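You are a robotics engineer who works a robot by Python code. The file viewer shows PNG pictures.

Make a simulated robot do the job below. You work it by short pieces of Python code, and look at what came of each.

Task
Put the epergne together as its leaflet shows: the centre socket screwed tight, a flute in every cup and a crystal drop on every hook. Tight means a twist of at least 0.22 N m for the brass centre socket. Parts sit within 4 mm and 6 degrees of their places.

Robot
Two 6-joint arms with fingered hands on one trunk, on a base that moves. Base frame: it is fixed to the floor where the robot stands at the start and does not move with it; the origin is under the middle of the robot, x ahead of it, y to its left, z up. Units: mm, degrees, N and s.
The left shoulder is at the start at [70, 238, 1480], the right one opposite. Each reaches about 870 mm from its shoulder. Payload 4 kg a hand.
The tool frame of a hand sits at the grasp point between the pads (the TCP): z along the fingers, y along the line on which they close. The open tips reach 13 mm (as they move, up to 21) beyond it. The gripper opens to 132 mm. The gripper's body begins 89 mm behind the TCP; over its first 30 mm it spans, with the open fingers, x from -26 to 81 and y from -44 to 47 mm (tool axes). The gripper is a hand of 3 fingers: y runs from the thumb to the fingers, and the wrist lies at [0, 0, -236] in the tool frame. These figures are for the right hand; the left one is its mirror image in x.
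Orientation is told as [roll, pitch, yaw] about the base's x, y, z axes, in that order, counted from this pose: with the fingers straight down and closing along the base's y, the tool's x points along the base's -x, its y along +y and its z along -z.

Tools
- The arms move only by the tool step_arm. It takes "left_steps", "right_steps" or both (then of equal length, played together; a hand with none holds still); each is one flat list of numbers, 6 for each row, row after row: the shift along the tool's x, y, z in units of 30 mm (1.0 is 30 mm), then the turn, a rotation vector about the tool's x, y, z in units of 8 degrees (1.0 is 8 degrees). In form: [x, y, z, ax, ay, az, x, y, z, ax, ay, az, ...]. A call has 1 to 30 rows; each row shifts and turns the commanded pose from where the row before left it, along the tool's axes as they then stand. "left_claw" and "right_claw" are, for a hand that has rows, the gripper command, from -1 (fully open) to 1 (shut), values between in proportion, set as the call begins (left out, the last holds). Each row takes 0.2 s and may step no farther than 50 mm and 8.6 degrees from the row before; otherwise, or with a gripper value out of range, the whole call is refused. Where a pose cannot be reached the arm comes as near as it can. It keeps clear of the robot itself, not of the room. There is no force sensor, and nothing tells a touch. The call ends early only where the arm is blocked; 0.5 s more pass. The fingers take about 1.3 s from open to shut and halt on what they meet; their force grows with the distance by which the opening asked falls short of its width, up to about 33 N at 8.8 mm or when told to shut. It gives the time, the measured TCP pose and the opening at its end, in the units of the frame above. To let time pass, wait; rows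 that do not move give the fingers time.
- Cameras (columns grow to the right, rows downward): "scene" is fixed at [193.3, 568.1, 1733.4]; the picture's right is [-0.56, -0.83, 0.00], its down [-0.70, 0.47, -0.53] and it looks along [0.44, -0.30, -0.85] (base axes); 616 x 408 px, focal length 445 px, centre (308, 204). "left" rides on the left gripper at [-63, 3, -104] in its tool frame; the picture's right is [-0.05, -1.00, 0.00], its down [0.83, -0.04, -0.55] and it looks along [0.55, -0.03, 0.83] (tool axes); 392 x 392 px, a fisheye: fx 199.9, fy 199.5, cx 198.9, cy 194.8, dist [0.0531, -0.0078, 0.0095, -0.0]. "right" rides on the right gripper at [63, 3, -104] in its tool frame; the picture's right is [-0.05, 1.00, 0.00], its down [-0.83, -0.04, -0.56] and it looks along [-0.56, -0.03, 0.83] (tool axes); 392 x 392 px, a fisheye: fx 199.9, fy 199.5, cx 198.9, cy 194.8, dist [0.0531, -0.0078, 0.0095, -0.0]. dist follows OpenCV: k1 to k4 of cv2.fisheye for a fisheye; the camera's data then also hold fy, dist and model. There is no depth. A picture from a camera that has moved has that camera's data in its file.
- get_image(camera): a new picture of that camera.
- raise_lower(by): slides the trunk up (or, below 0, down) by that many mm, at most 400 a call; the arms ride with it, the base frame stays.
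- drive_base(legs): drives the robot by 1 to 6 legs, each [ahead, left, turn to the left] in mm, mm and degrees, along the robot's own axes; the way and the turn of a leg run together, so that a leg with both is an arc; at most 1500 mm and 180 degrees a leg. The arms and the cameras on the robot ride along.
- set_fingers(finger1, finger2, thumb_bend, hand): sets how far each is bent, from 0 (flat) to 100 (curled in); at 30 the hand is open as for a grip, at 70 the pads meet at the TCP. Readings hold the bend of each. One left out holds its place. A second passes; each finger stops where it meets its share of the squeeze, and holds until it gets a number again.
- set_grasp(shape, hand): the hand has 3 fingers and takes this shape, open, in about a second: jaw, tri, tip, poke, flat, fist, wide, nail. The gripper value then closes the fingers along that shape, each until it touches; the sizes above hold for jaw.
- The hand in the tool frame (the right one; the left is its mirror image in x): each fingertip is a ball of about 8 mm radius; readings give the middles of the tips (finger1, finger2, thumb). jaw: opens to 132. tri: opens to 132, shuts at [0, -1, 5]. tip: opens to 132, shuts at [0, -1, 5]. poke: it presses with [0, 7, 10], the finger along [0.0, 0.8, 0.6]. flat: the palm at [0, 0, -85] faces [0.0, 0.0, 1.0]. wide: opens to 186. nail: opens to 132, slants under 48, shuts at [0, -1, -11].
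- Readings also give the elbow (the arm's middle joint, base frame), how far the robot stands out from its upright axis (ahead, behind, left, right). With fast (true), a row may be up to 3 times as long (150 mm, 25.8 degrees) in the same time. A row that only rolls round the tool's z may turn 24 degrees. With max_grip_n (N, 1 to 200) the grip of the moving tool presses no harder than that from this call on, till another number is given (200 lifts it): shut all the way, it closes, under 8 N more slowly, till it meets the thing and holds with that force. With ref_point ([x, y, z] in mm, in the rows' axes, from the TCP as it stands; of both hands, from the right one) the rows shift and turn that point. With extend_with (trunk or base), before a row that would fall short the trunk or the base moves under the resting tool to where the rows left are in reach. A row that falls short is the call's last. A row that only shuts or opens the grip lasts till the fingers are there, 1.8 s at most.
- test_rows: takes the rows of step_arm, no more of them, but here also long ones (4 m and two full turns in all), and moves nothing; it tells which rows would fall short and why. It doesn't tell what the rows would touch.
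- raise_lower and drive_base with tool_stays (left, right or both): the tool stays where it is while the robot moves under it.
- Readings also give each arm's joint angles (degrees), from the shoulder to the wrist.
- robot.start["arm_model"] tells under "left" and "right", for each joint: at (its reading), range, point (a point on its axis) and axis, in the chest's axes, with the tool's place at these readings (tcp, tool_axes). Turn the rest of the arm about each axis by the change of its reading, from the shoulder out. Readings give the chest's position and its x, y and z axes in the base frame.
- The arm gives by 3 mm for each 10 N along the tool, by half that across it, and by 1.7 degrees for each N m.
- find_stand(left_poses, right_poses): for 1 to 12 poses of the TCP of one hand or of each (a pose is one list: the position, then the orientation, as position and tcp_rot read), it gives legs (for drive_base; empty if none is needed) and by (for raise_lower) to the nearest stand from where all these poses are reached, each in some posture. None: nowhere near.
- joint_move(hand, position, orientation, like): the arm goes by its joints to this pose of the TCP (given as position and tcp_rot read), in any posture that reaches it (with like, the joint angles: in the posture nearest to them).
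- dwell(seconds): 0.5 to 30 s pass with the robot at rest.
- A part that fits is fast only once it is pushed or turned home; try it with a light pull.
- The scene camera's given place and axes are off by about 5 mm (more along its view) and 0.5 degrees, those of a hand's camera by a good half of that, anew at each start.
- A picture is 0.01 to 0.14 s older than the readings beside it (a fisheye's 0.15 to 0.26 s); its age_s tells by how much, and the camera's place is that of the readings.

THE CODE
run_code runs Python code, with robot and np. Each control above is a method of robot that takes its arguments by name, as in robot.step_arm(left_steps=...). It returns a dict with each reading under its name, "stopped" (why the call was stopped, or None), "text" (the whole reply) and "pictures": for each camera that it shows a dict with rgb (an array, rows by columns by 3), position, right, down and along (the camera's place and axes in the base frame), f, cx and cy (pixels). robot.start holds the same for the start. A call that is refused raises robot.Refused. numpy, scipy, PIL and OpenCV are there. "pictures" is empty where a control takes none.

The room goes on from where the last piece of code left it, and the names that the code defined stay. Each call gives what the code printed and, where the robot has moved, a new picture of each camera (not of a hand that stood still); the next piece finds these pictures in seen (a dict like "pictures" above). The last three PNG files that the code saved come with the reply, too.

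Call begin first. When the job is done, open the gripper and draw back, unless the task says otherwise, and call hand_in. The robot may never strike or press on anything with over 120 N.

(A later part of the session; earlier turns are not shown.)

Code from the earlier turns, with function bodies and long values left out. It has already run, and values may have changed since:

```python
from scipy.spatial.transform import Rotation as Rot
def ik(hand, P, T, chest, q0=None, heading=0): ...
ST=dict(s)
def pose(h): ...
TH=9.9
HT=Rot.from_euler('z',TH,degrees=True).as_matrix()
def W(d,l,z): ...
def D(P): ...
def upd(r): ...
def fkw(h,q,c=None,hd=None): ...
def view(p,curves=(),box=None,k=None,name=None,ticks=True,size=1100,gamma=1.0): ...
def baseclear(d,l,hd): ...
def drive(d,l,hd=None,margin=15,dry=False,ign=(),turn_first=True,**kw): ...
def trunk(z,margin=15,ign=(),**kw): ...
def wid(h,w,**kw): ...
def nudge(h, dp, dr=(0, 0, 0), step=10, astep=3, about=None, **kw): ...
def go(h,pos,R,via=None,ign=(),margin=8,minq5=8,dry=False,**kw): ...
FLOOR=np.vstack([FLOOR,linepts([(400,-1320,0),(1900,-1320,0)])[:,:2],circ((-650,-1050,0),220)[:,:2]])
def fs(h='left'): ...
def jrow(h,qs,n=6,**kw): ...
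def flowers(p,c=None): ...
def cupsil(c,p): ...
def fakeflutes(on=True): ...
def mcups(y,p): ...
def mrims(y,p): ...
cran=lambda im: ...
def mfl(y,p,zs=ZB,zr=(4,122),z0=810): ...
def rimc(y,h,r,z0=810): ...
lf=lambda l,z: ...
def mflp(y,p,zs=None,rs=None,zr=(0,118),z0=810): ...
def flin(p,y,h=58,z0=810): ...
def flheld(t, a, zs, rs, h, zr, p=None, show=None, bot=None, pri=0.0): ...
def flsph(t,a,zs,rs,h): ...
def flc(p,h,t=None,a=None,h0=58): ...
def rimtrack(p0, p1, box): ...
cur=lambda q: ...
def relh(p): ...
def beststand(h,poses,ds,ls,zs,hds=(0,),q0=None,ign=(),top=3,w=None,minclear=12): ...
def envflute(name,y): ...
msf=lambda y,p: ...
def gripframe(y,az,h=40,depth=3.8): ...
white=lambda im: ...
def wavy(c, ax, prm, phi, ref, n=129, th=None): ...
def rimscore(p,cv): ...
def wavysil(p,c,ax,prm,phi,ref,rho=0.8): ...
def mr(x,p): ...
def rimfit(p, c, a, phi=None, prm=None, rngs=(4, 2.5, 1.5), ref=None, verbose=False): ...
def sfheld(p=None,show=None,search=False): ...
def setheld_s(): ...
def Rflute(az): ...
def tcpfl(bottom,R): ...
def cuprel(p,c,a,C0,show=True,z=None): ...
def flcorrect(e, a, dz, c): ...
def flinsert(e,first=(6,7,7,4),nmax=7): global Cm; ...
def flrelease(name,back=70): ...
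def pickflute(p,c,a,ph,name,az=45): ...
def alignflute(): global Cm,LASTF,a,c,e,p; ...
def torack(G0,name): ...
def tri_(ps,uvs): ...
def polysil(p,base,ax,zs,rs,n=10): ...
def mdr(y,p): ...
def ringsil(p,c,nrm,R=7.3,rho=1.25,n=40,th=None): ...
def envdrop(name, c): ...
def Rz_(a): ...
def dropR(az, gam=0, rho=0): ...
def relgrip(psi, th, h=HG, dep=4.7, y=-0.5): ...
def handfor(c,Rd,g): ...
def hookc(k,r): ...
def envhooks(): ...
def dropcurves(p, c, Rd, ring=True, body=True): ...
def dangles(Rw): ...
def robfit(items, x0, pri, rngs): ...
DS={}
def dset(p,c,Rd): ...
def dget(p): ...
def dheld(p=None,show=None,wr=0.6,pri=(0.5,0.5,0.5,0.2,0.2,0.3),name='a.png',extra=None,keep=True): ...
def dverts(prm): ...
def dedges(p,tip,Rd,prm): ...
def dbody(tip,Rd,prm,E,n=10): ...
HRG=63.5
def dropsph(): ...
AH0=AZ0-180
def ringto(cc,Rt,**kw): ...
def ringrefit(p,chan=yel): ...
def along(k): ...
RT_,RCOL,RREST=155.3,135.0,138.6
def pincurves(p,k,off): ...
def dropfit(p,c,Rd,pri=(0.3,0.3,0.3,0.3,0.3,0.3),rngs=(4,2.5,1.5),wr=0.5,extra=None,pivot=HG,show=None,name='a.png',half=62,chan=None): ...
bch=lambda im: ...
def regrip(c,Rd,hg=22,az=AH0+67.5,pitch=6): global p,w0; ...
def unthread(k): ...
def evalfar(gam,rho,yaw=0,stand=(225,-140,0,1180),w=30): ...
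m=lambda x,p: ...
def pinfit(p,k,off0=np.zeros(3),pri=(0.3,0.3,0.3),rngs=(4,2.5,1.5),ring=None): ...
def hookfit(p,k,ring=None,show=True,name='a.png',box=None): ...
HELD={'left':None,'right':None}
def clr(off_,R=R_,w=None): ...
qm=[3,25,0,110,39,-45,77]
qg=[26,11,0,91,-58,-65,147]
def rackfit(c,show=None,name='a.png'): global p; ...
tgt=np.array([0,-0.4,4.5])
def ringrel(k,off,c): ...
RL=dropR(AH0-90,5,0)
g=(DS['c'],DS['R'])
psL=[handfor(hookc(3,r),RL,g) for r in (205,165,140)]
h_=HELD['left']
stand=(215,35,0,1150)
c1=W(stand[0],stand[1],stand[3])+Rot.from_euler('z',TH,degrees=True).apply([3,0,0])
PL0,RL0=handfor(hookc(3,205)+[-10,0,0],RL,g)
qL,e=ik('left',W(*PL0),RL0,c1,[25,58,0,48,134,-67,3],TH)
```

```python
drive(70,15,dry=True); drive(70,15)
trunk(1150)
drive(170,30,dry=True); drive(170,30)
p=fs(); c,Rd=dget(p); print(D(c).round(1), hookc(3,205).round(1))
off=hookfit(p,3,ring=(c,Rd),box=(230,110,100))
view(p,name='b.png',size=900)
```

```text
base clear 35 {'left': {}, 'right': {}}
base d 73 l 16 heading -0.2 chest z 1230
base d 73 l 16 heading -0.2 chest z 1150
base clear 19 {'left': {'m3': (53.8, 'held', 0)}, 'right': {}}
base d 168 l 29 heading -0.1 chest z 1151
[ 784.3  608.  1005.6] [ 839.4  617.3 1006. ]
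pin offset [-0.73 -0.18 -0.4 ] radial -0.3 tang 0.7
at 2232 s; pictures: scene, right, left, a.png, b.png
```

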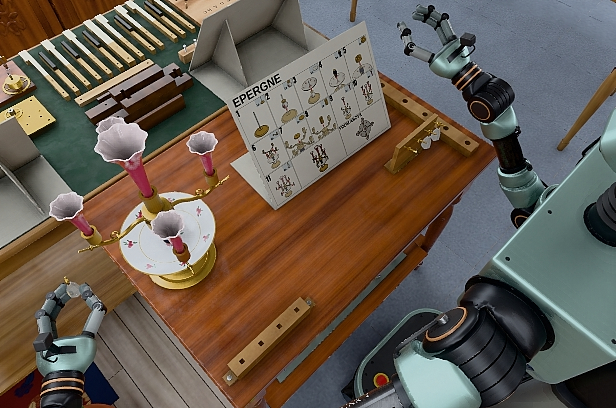

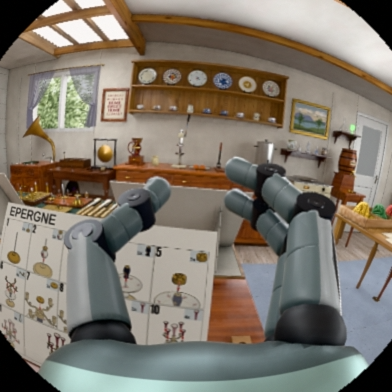

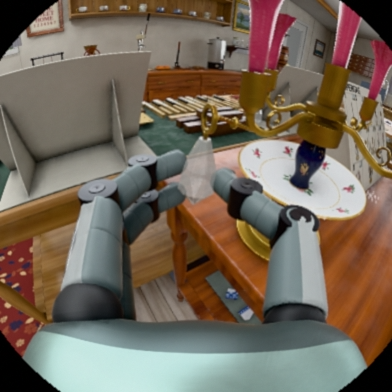

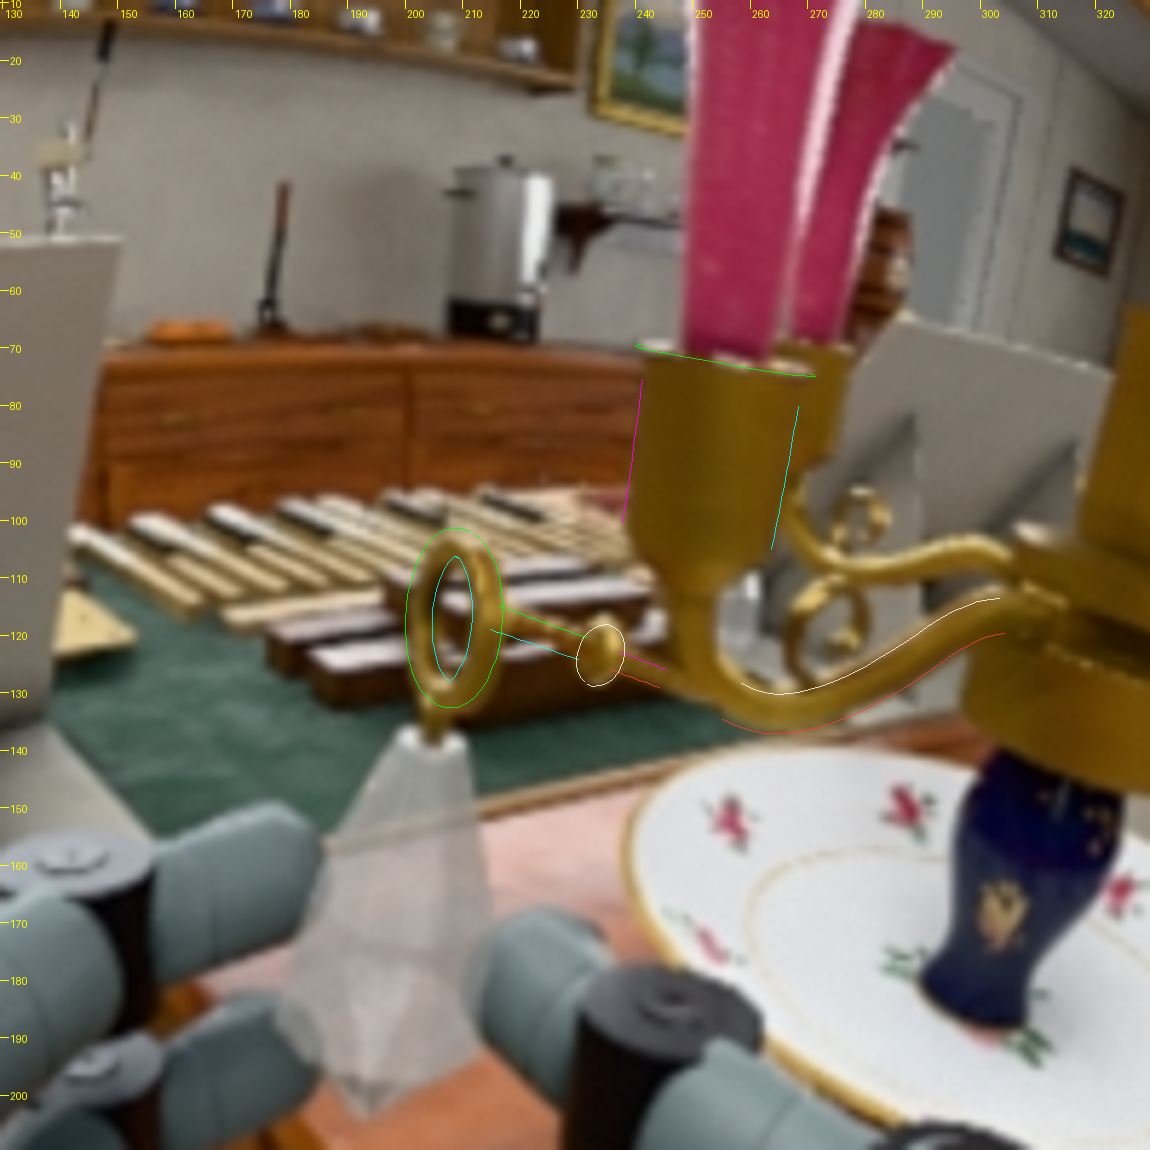

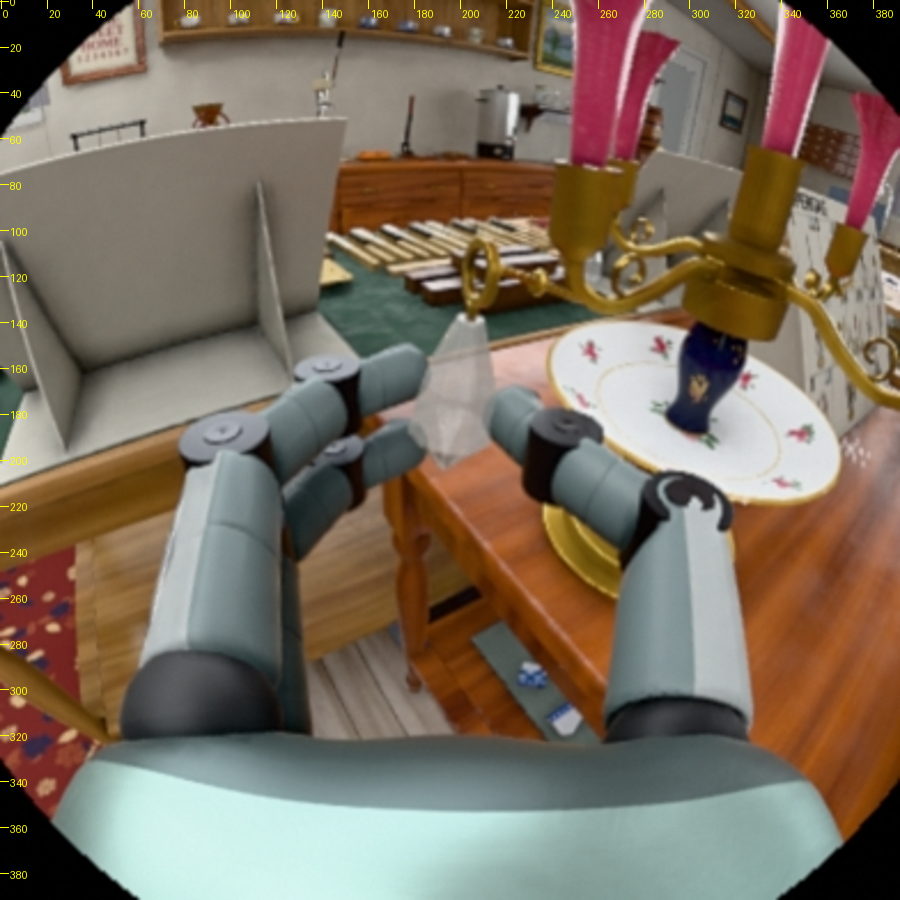

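```python
drive(213,30)
ringto(hookc(3,180)+off,RL,step=6)
p=fs(); c,Rd=dget(p); off=hookfit(p,3,ring=(c,Rd),box=(250,100,90),name='b.png'); s_,perp=ringrel(3,off,c); print(ST['left_joint angles'])
nudge('left',along(3)*(-8-s_)-perp,step=4)
p=fs(); c,Rd=dget(p); off=hookfit(p,3,ring=(c,Rd),box=(235,100,70)); s_,perp=ringrel(3,off,c)
```

```text
base d 215 l 32 heading -0.3 chest z 1150
pin offset [-0.45  0.04 -0.33] radial -0.0 tang 0.4
ring [835.9 591.2 995.8] past the tip -24.6 perp [ 1.2 -0.  -0.5]
[19.8, 58.8, 0.0, 53.6, 137.7, -62.5, 3.2]
pin offset [-1.03 -0.57 -0.21] radial -0.7 tang 0.9
ring [831.7 575.1 991.9] past the tip -8.3 perp [ 0.1 -0.4  1. ]
at 2237 s; pictures: scene, right, left, b.png, a.png
```

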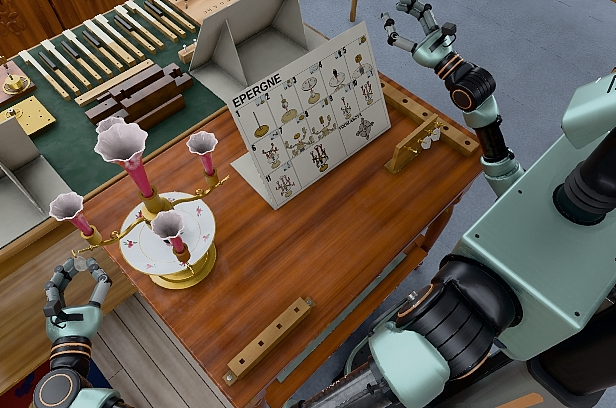

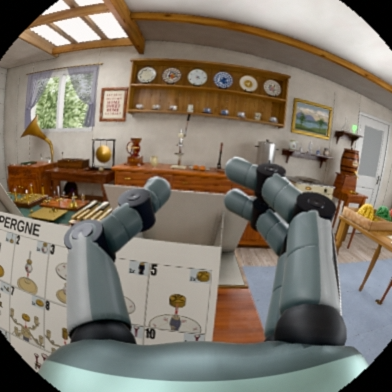

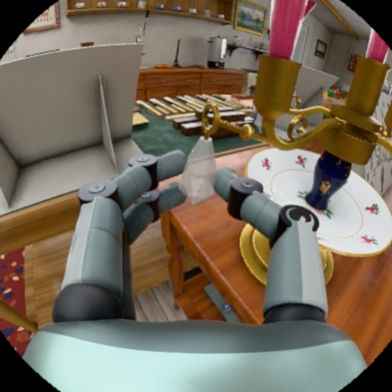

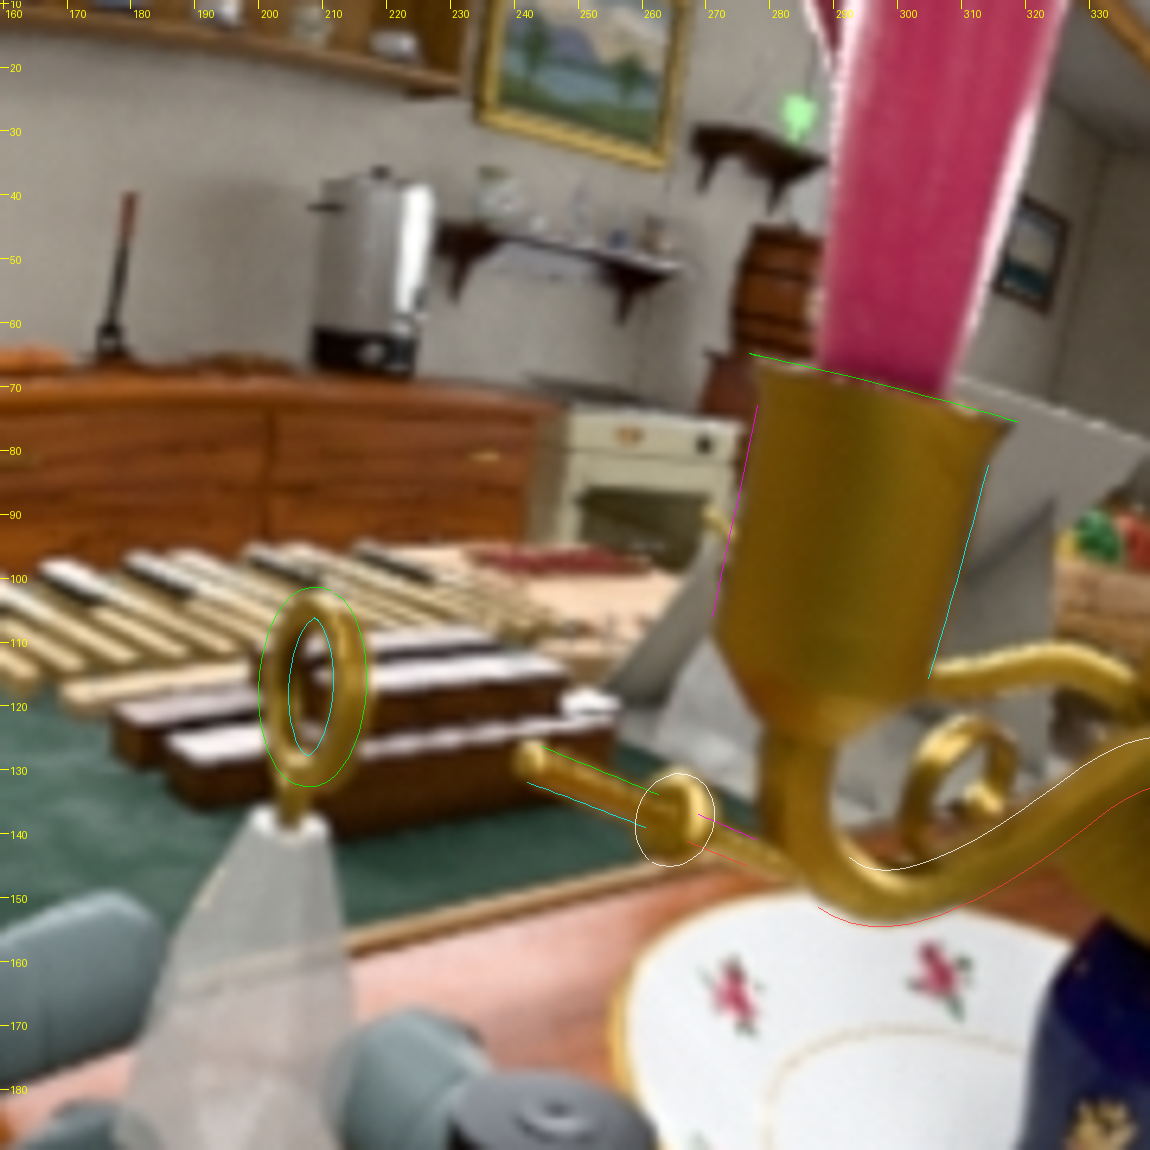

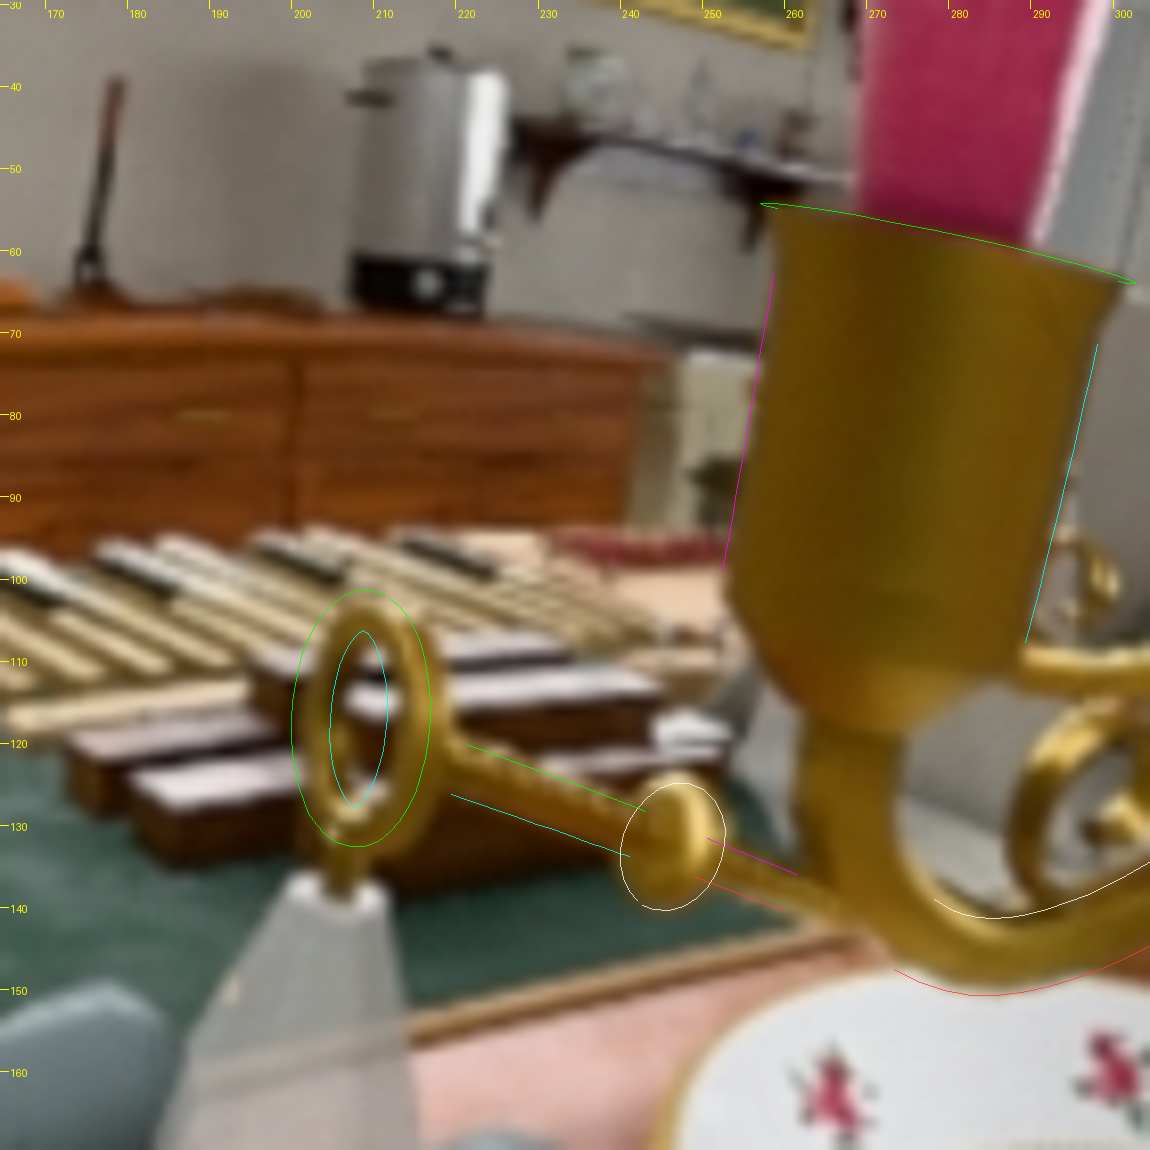

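```python
p,c,Rd=dheld(p,wr=0.5,pri=(0.6,1.5,0.6,1.5,0.1,1.5)); s_,perp=ringrel(3,off,c); print(ST['left_width'],ST['left_fingertips'])
nudge('left',along(3)*(5.5-s_)-perp,step=3)
p,c,Rd=dheld(wr=0.5,pri=(0.6,1.5,0.6,1.5,0.1,1.5),show=[],name='b.png'); off=hookfit(p,3,ring=(c,Rd),box=(215,115,40)); s_,perp=ringrel(3,off,c)
```

```text
ring [831.6 573.8 991.8] az,gam,rho [-99.5   5.7   0. ] change [ 0.9  0.2 -0.   0.1  0.5 -0. ] grip pt [-1.3  0.5  5.5] good [33, 28]
ring [831.6 573.8 991.8] past the tip -7.1 perp [ 0.2 -0.5  1.2]
15.5 [[-12.1, 15.1, 4.5], [11.9, 15.1, 5.1], [-0.3, -15.9, 4.8]]
ring [829.6 563.8 986.6] az,gam,rho [-99.4   5.9   0. ] change [0.1 0.3 0.1 0.1 0.1 0.1] grip pt [-1.5  0.5  5.7] good [31, 18]
pin offset [-0.82  0.83  0.15] radial 0.7 tang 0.9
ring [829.6 563.8 986.6] past the tip 5.7 perp [-0.1  0.  -0.1]
at 2239 s; pictures: scene, left, b.png, a.png
```

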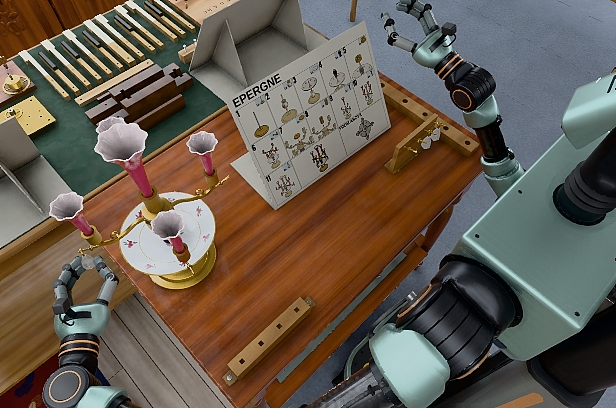

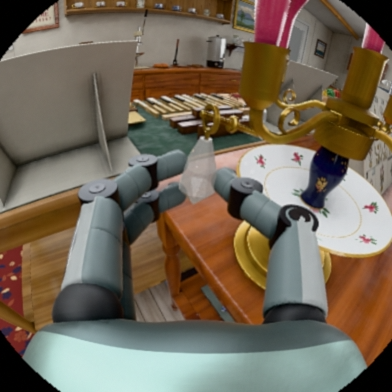

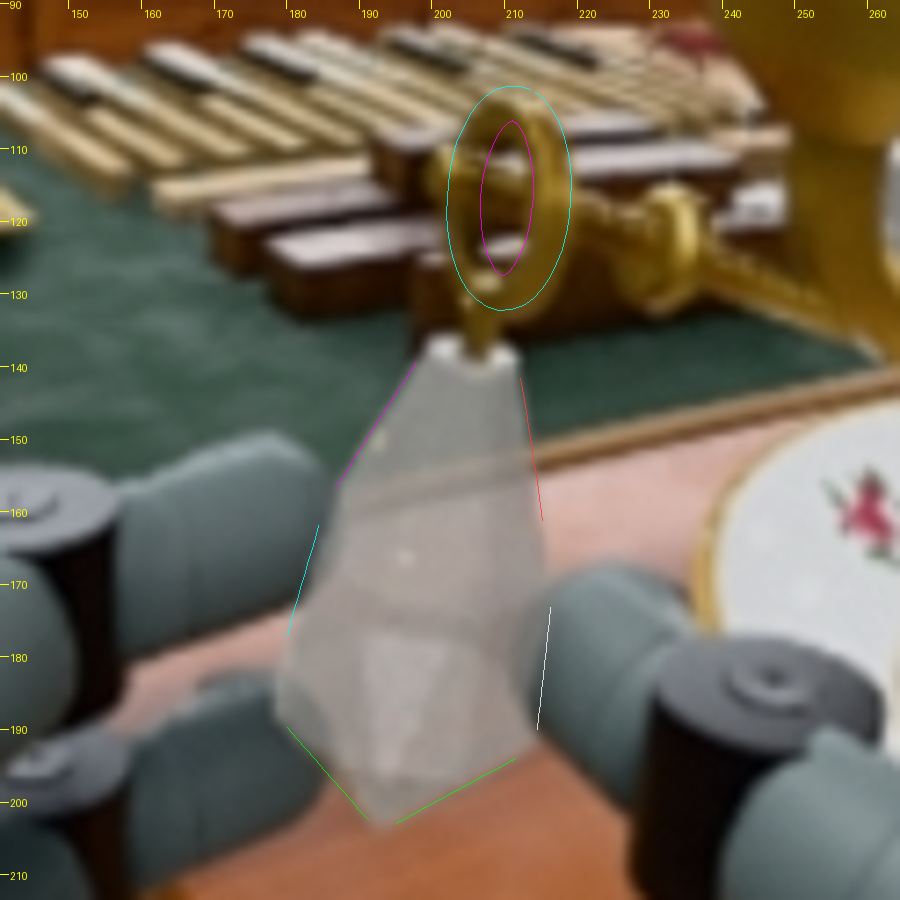

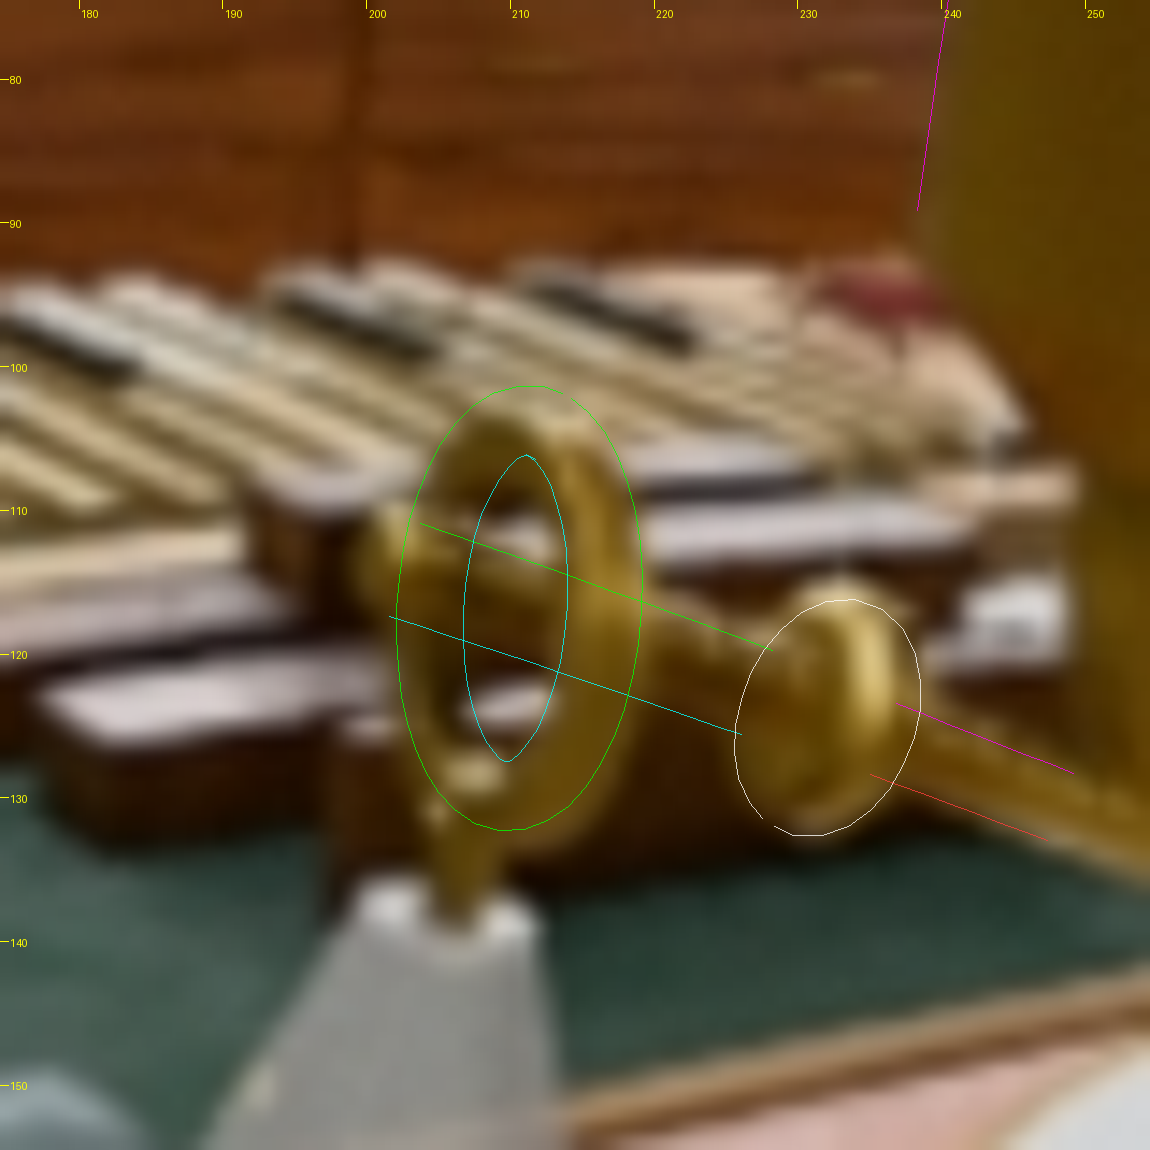

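```python
nudge('left',along(3)*(14.5-s_)-perp,step=3)
p,c,Rd=dheld(wr=0.3,pri=(0.6,1.5,0.6,1.5,0.1,1.5)); off=hookfit(p,3,ring=(c,Rd),box=(215,115,40),show=False); s_,perp=ringrel(3,off,c)
view(p,box=(208,118,35),name='a.png',size=900)
```

```text
ring [826.9 555.8 982.8] az,gam,rho [-99.5   5.5   0.1] change [ 0.1  0.1 -0.3  0.1 -0.3 -0. ] grip pt [-1.2  0.5  5.9] good [32, 18]
pin offset [-2.3   0.57 -0.26] radial 0.2 tang 2.4
ring [826.9 555.8 982.8] past the tip 14.2 perp [-0.   0.2 -0.6]
at 2240 s; pictures: scene, left, a.png
```

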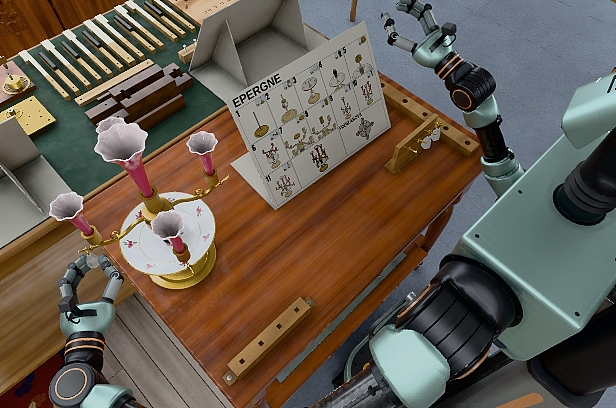

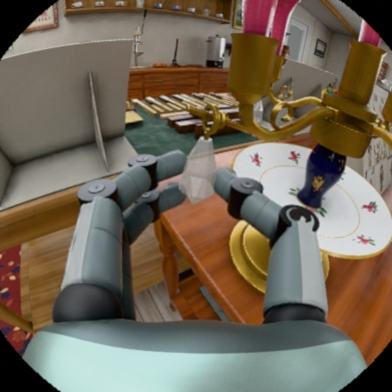

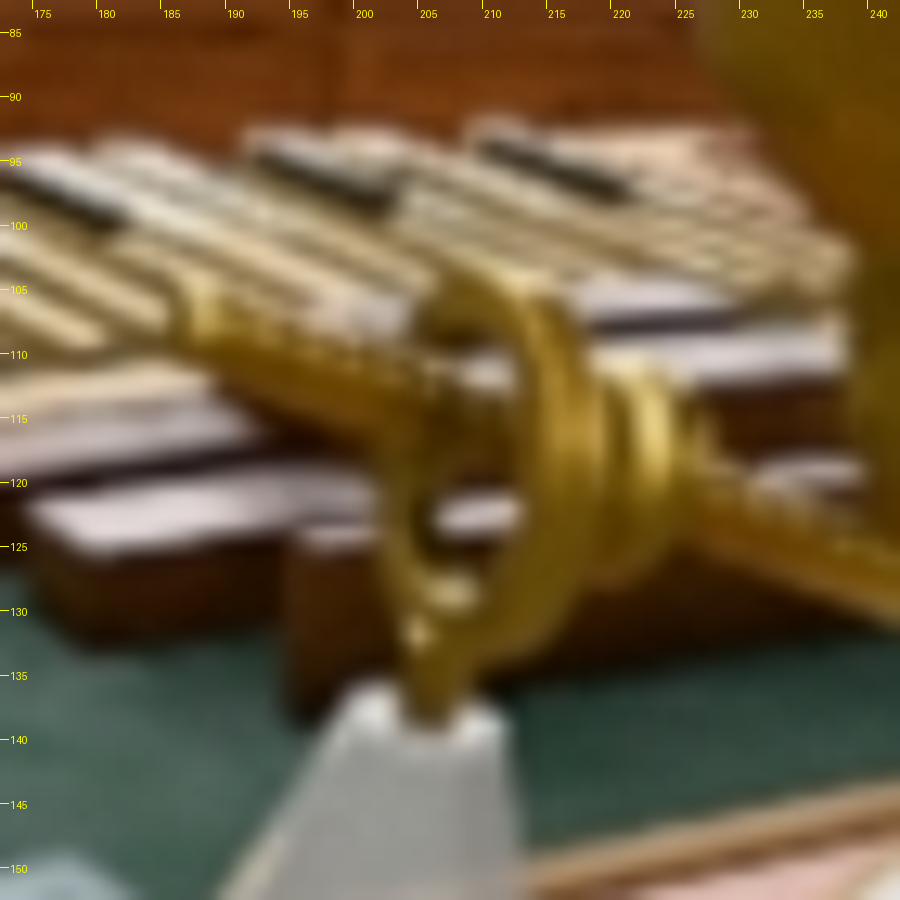

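```python
nudge('left',along(3)*0.8+[0,0,-3.0],step=2)
p=fs(); c,Rd=dget(p); view(p,box=(208,118,35),name='b.png',size=700)
wid('left',21.5); p=fs(); view(p,box=(205,150,62),name='c.png',size=700)
wid('left',32); HELD['left']=None
upd(robot.dwell(seconds=2))
p=fs(); c,Rd,x,good=dropfit(p,W(*(hookc(3,RREST)+off-[0,0,4.5])),HT@dropR(AH0-90,4),pri=(0.5,1.5,0.8,2,0.3,3),wr=0.4,chan=bch,pivot=HRG,show=[],name='a.png')
print(D(c).round(1),dangles(Rd),good)
```

```text
[827.1 551.  979.7] [-99.4   1.2   0.5] [32, 26]
at 2247 s; pictures: scene, left, b.png, c.png, a.png
```

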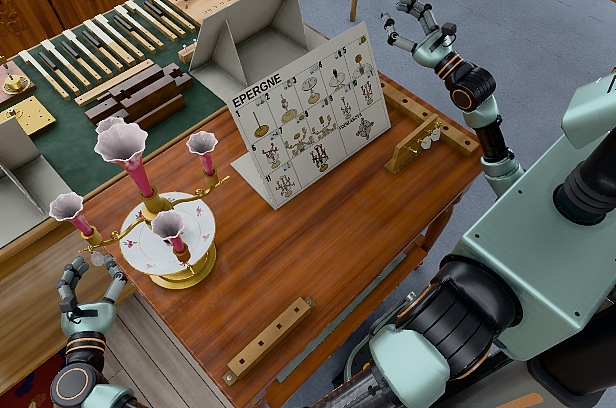

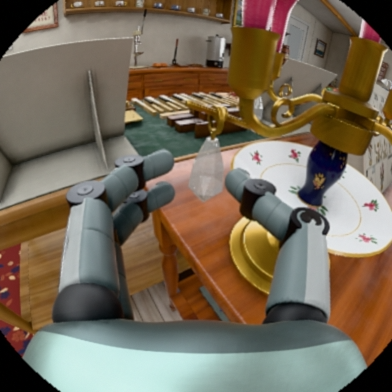

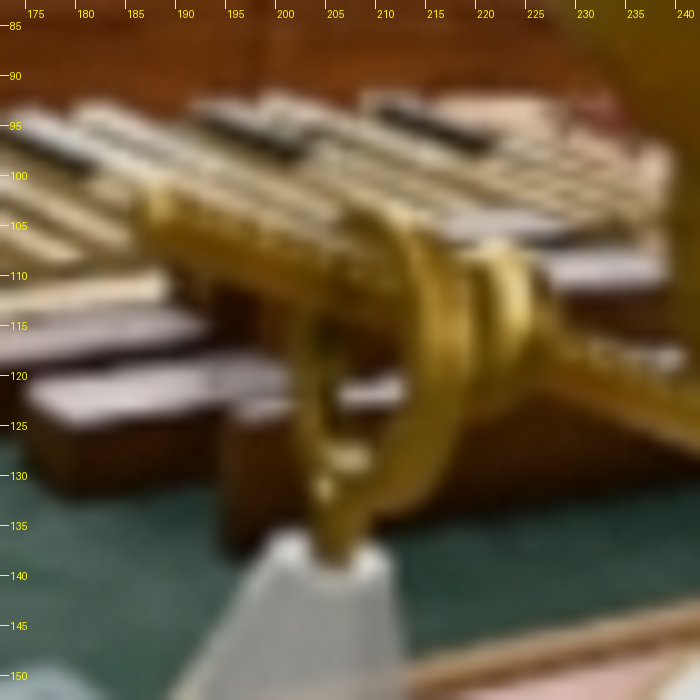

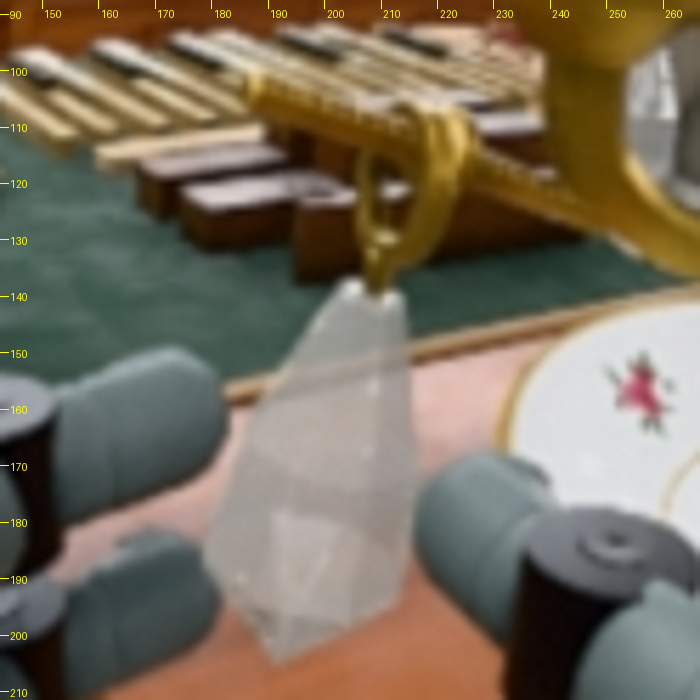

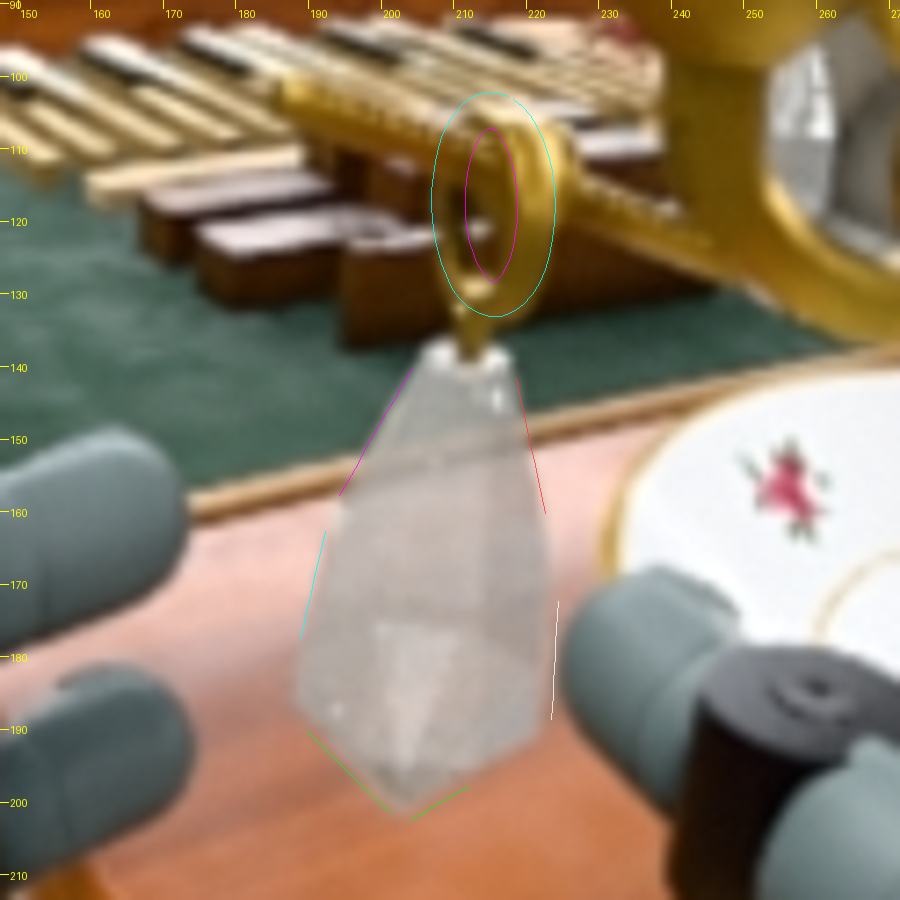

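```python
cL,RdL=c.copy(),Rd.copy()
P_,R_=pose('left'); zt=D(R_[:,2]); yt=D(R_[:,1])
print('drop in tool',(R_.T@(c-(HRG-18)*Rd[:,2]-P_)).round(1))
nudge('left',-yt*3-zt*2,step=3)
nudge('left',-zt*35,step=5)
envdrop('hung3',D(cL))
upd(robot.dwell(seconds=1.5))
p=fs(); c,Rd,x,good=dropfit(p,cL,RdL,pri=(0.5,1.5,0.8,2,0.3,3),wr=0.4,chan=bch,pivot=HRG,show=[],name='a.png')
off=hookfit(p,3,ring=(c,Rd),show=False); s_,perp=ringrel(3,off,c); print(dangles(Rd),good)
```

```text
drop in tool [ 5.8 -5.7  7.9]
pin offset [-1.91 -0.02 -0.91] radial -0.3 tang 1.9
ring [827.1 551.6 978.5] past the tip 18.8 perp [ 0.5  0.9 -2.7]
[-99.4   0.8   0.4] [39, 27]
at 2251 s; pictures: scene, left, a.png
```

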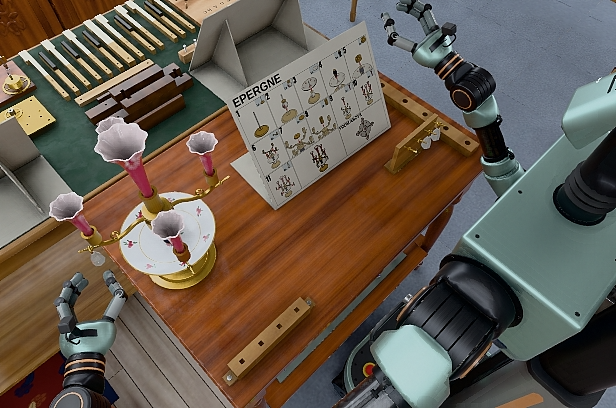

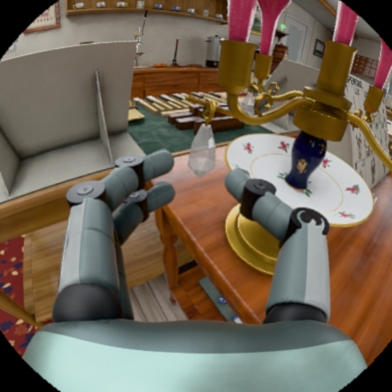

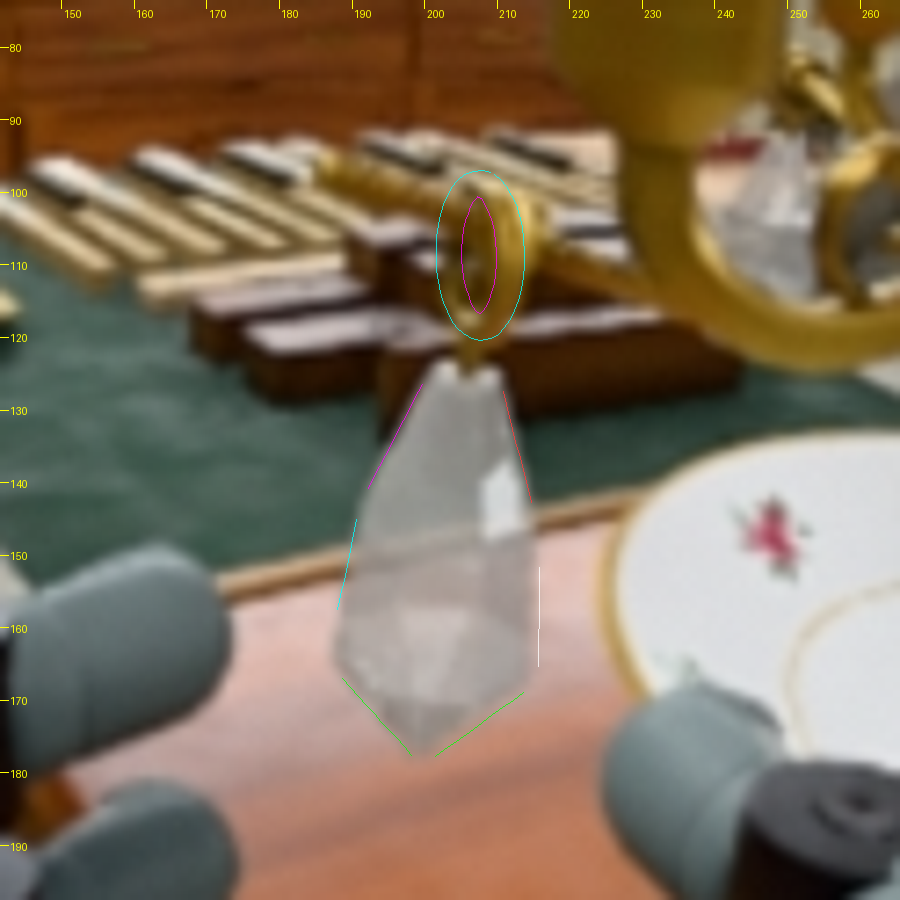

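```python
drive(70,15); trunk(1215); drive(-80,-140)
g=relgrip(-22.5,6); c0=np.array([611.6,-231,877.]); Pp,Rp=handfor(c0,dropR(0),g); zt=D(Rp[:,2])
c1=W(-74,-555,1140)+Rot.from_euler('z',TH,degrees=True).apply([3,0,0])
qp,e=ik('left',W(*(Pp-zt*75+[0,0,5])),Rp,c1,[-1,37,0,94,105,-22,21],TH); print(qp.round(0),e)
jrow('left',[list(qp)],dry=True)
jrow('left',[list(qp)]); print(ST['left_joint angles'],D(pose('left')[0]).round(0))
drive(-74,-555,dry=True)
```

```text
base d 65 l 12 heading -0.1 chest z 1151
base d 65 l 12 heading -0.1 chest z 1213
base d -80 l -138 heading -0.1 chest z 1214
[ -5.  41.   0.  97. 113. -19.  17.] 5.687005866139948e-13
err 0.0 minq5 19 dq 4 qend [ -5.  41.   0.  97. 113. -19.  17.] clear {}
[-5.8, 42.3, 0.0, 97.4, 113.6, -17.9, 17.4] [536. 216. 926.]
base clear 188 {'left': {'rackpins': (38.5, 'fing', 0)}, 'right': {}}
at 2259 s; pictures: scene, right, left
```

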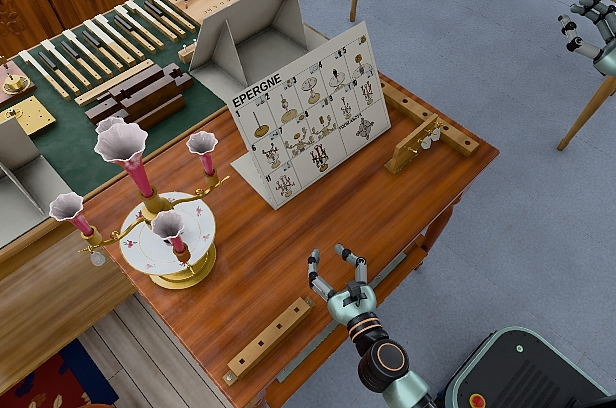

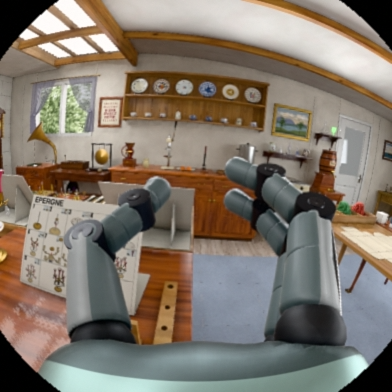

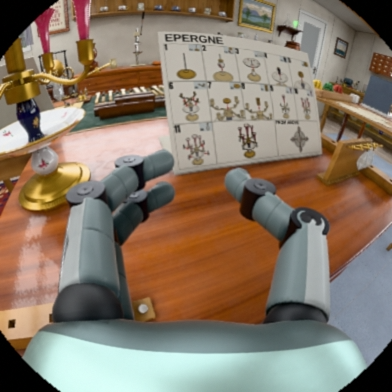

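```python
drive(-74,-555); trunk(1140); wid('left',29)
go('left',Pp-zt*32,Rp,step=10,margin=5)
c,Rd,tg=rackfit(W(*c0),show=[],name='b.png')
nudge('left',D(p['R']@(tg-tgt-[0,0,12])),step=5)
c,Rd,tg=rackfit(c)
nudge('left',D(p['R']@(tg-tgt)),step=4)
c,Rd,tg=rackfit(c,show=[]); print(ST['left_joint angles'])
pr=fs('right'); view(pr,name='c.png',size=900); print(D(pr['position']).round(0), D(ST['right_elbow']).round(0) if 'right_elbow' in ST else list(ST))
```

```text
base d -74 l -554 heading -0.1 chest z 1213
base d -74 l -555 heading -0.1 chest z 1142
[ 611.7 -230.4  877.1] [ 0.  0. -0.] [58, 22] grip pt [-0.4 -1.6 36.7]
[ 612.6 -230.8  877.9] [ 0. -0. -0.] [60, 21] grip pt [ 0.1 -0.5 17.1]
[ 611.6 -231.1  877.3] [-0.  0.  0.] [60, 17] grip pt [ 0.4 -0.1  5.1]
[8.9, 28.6, 0.0, 84.8, 95.8, -26.7, 22.0]
[ 375. -800. 1162.] [  55. -842.  827.]
at 2271 s; pictures: scene, right, left, b.png, a.png, c.png
```

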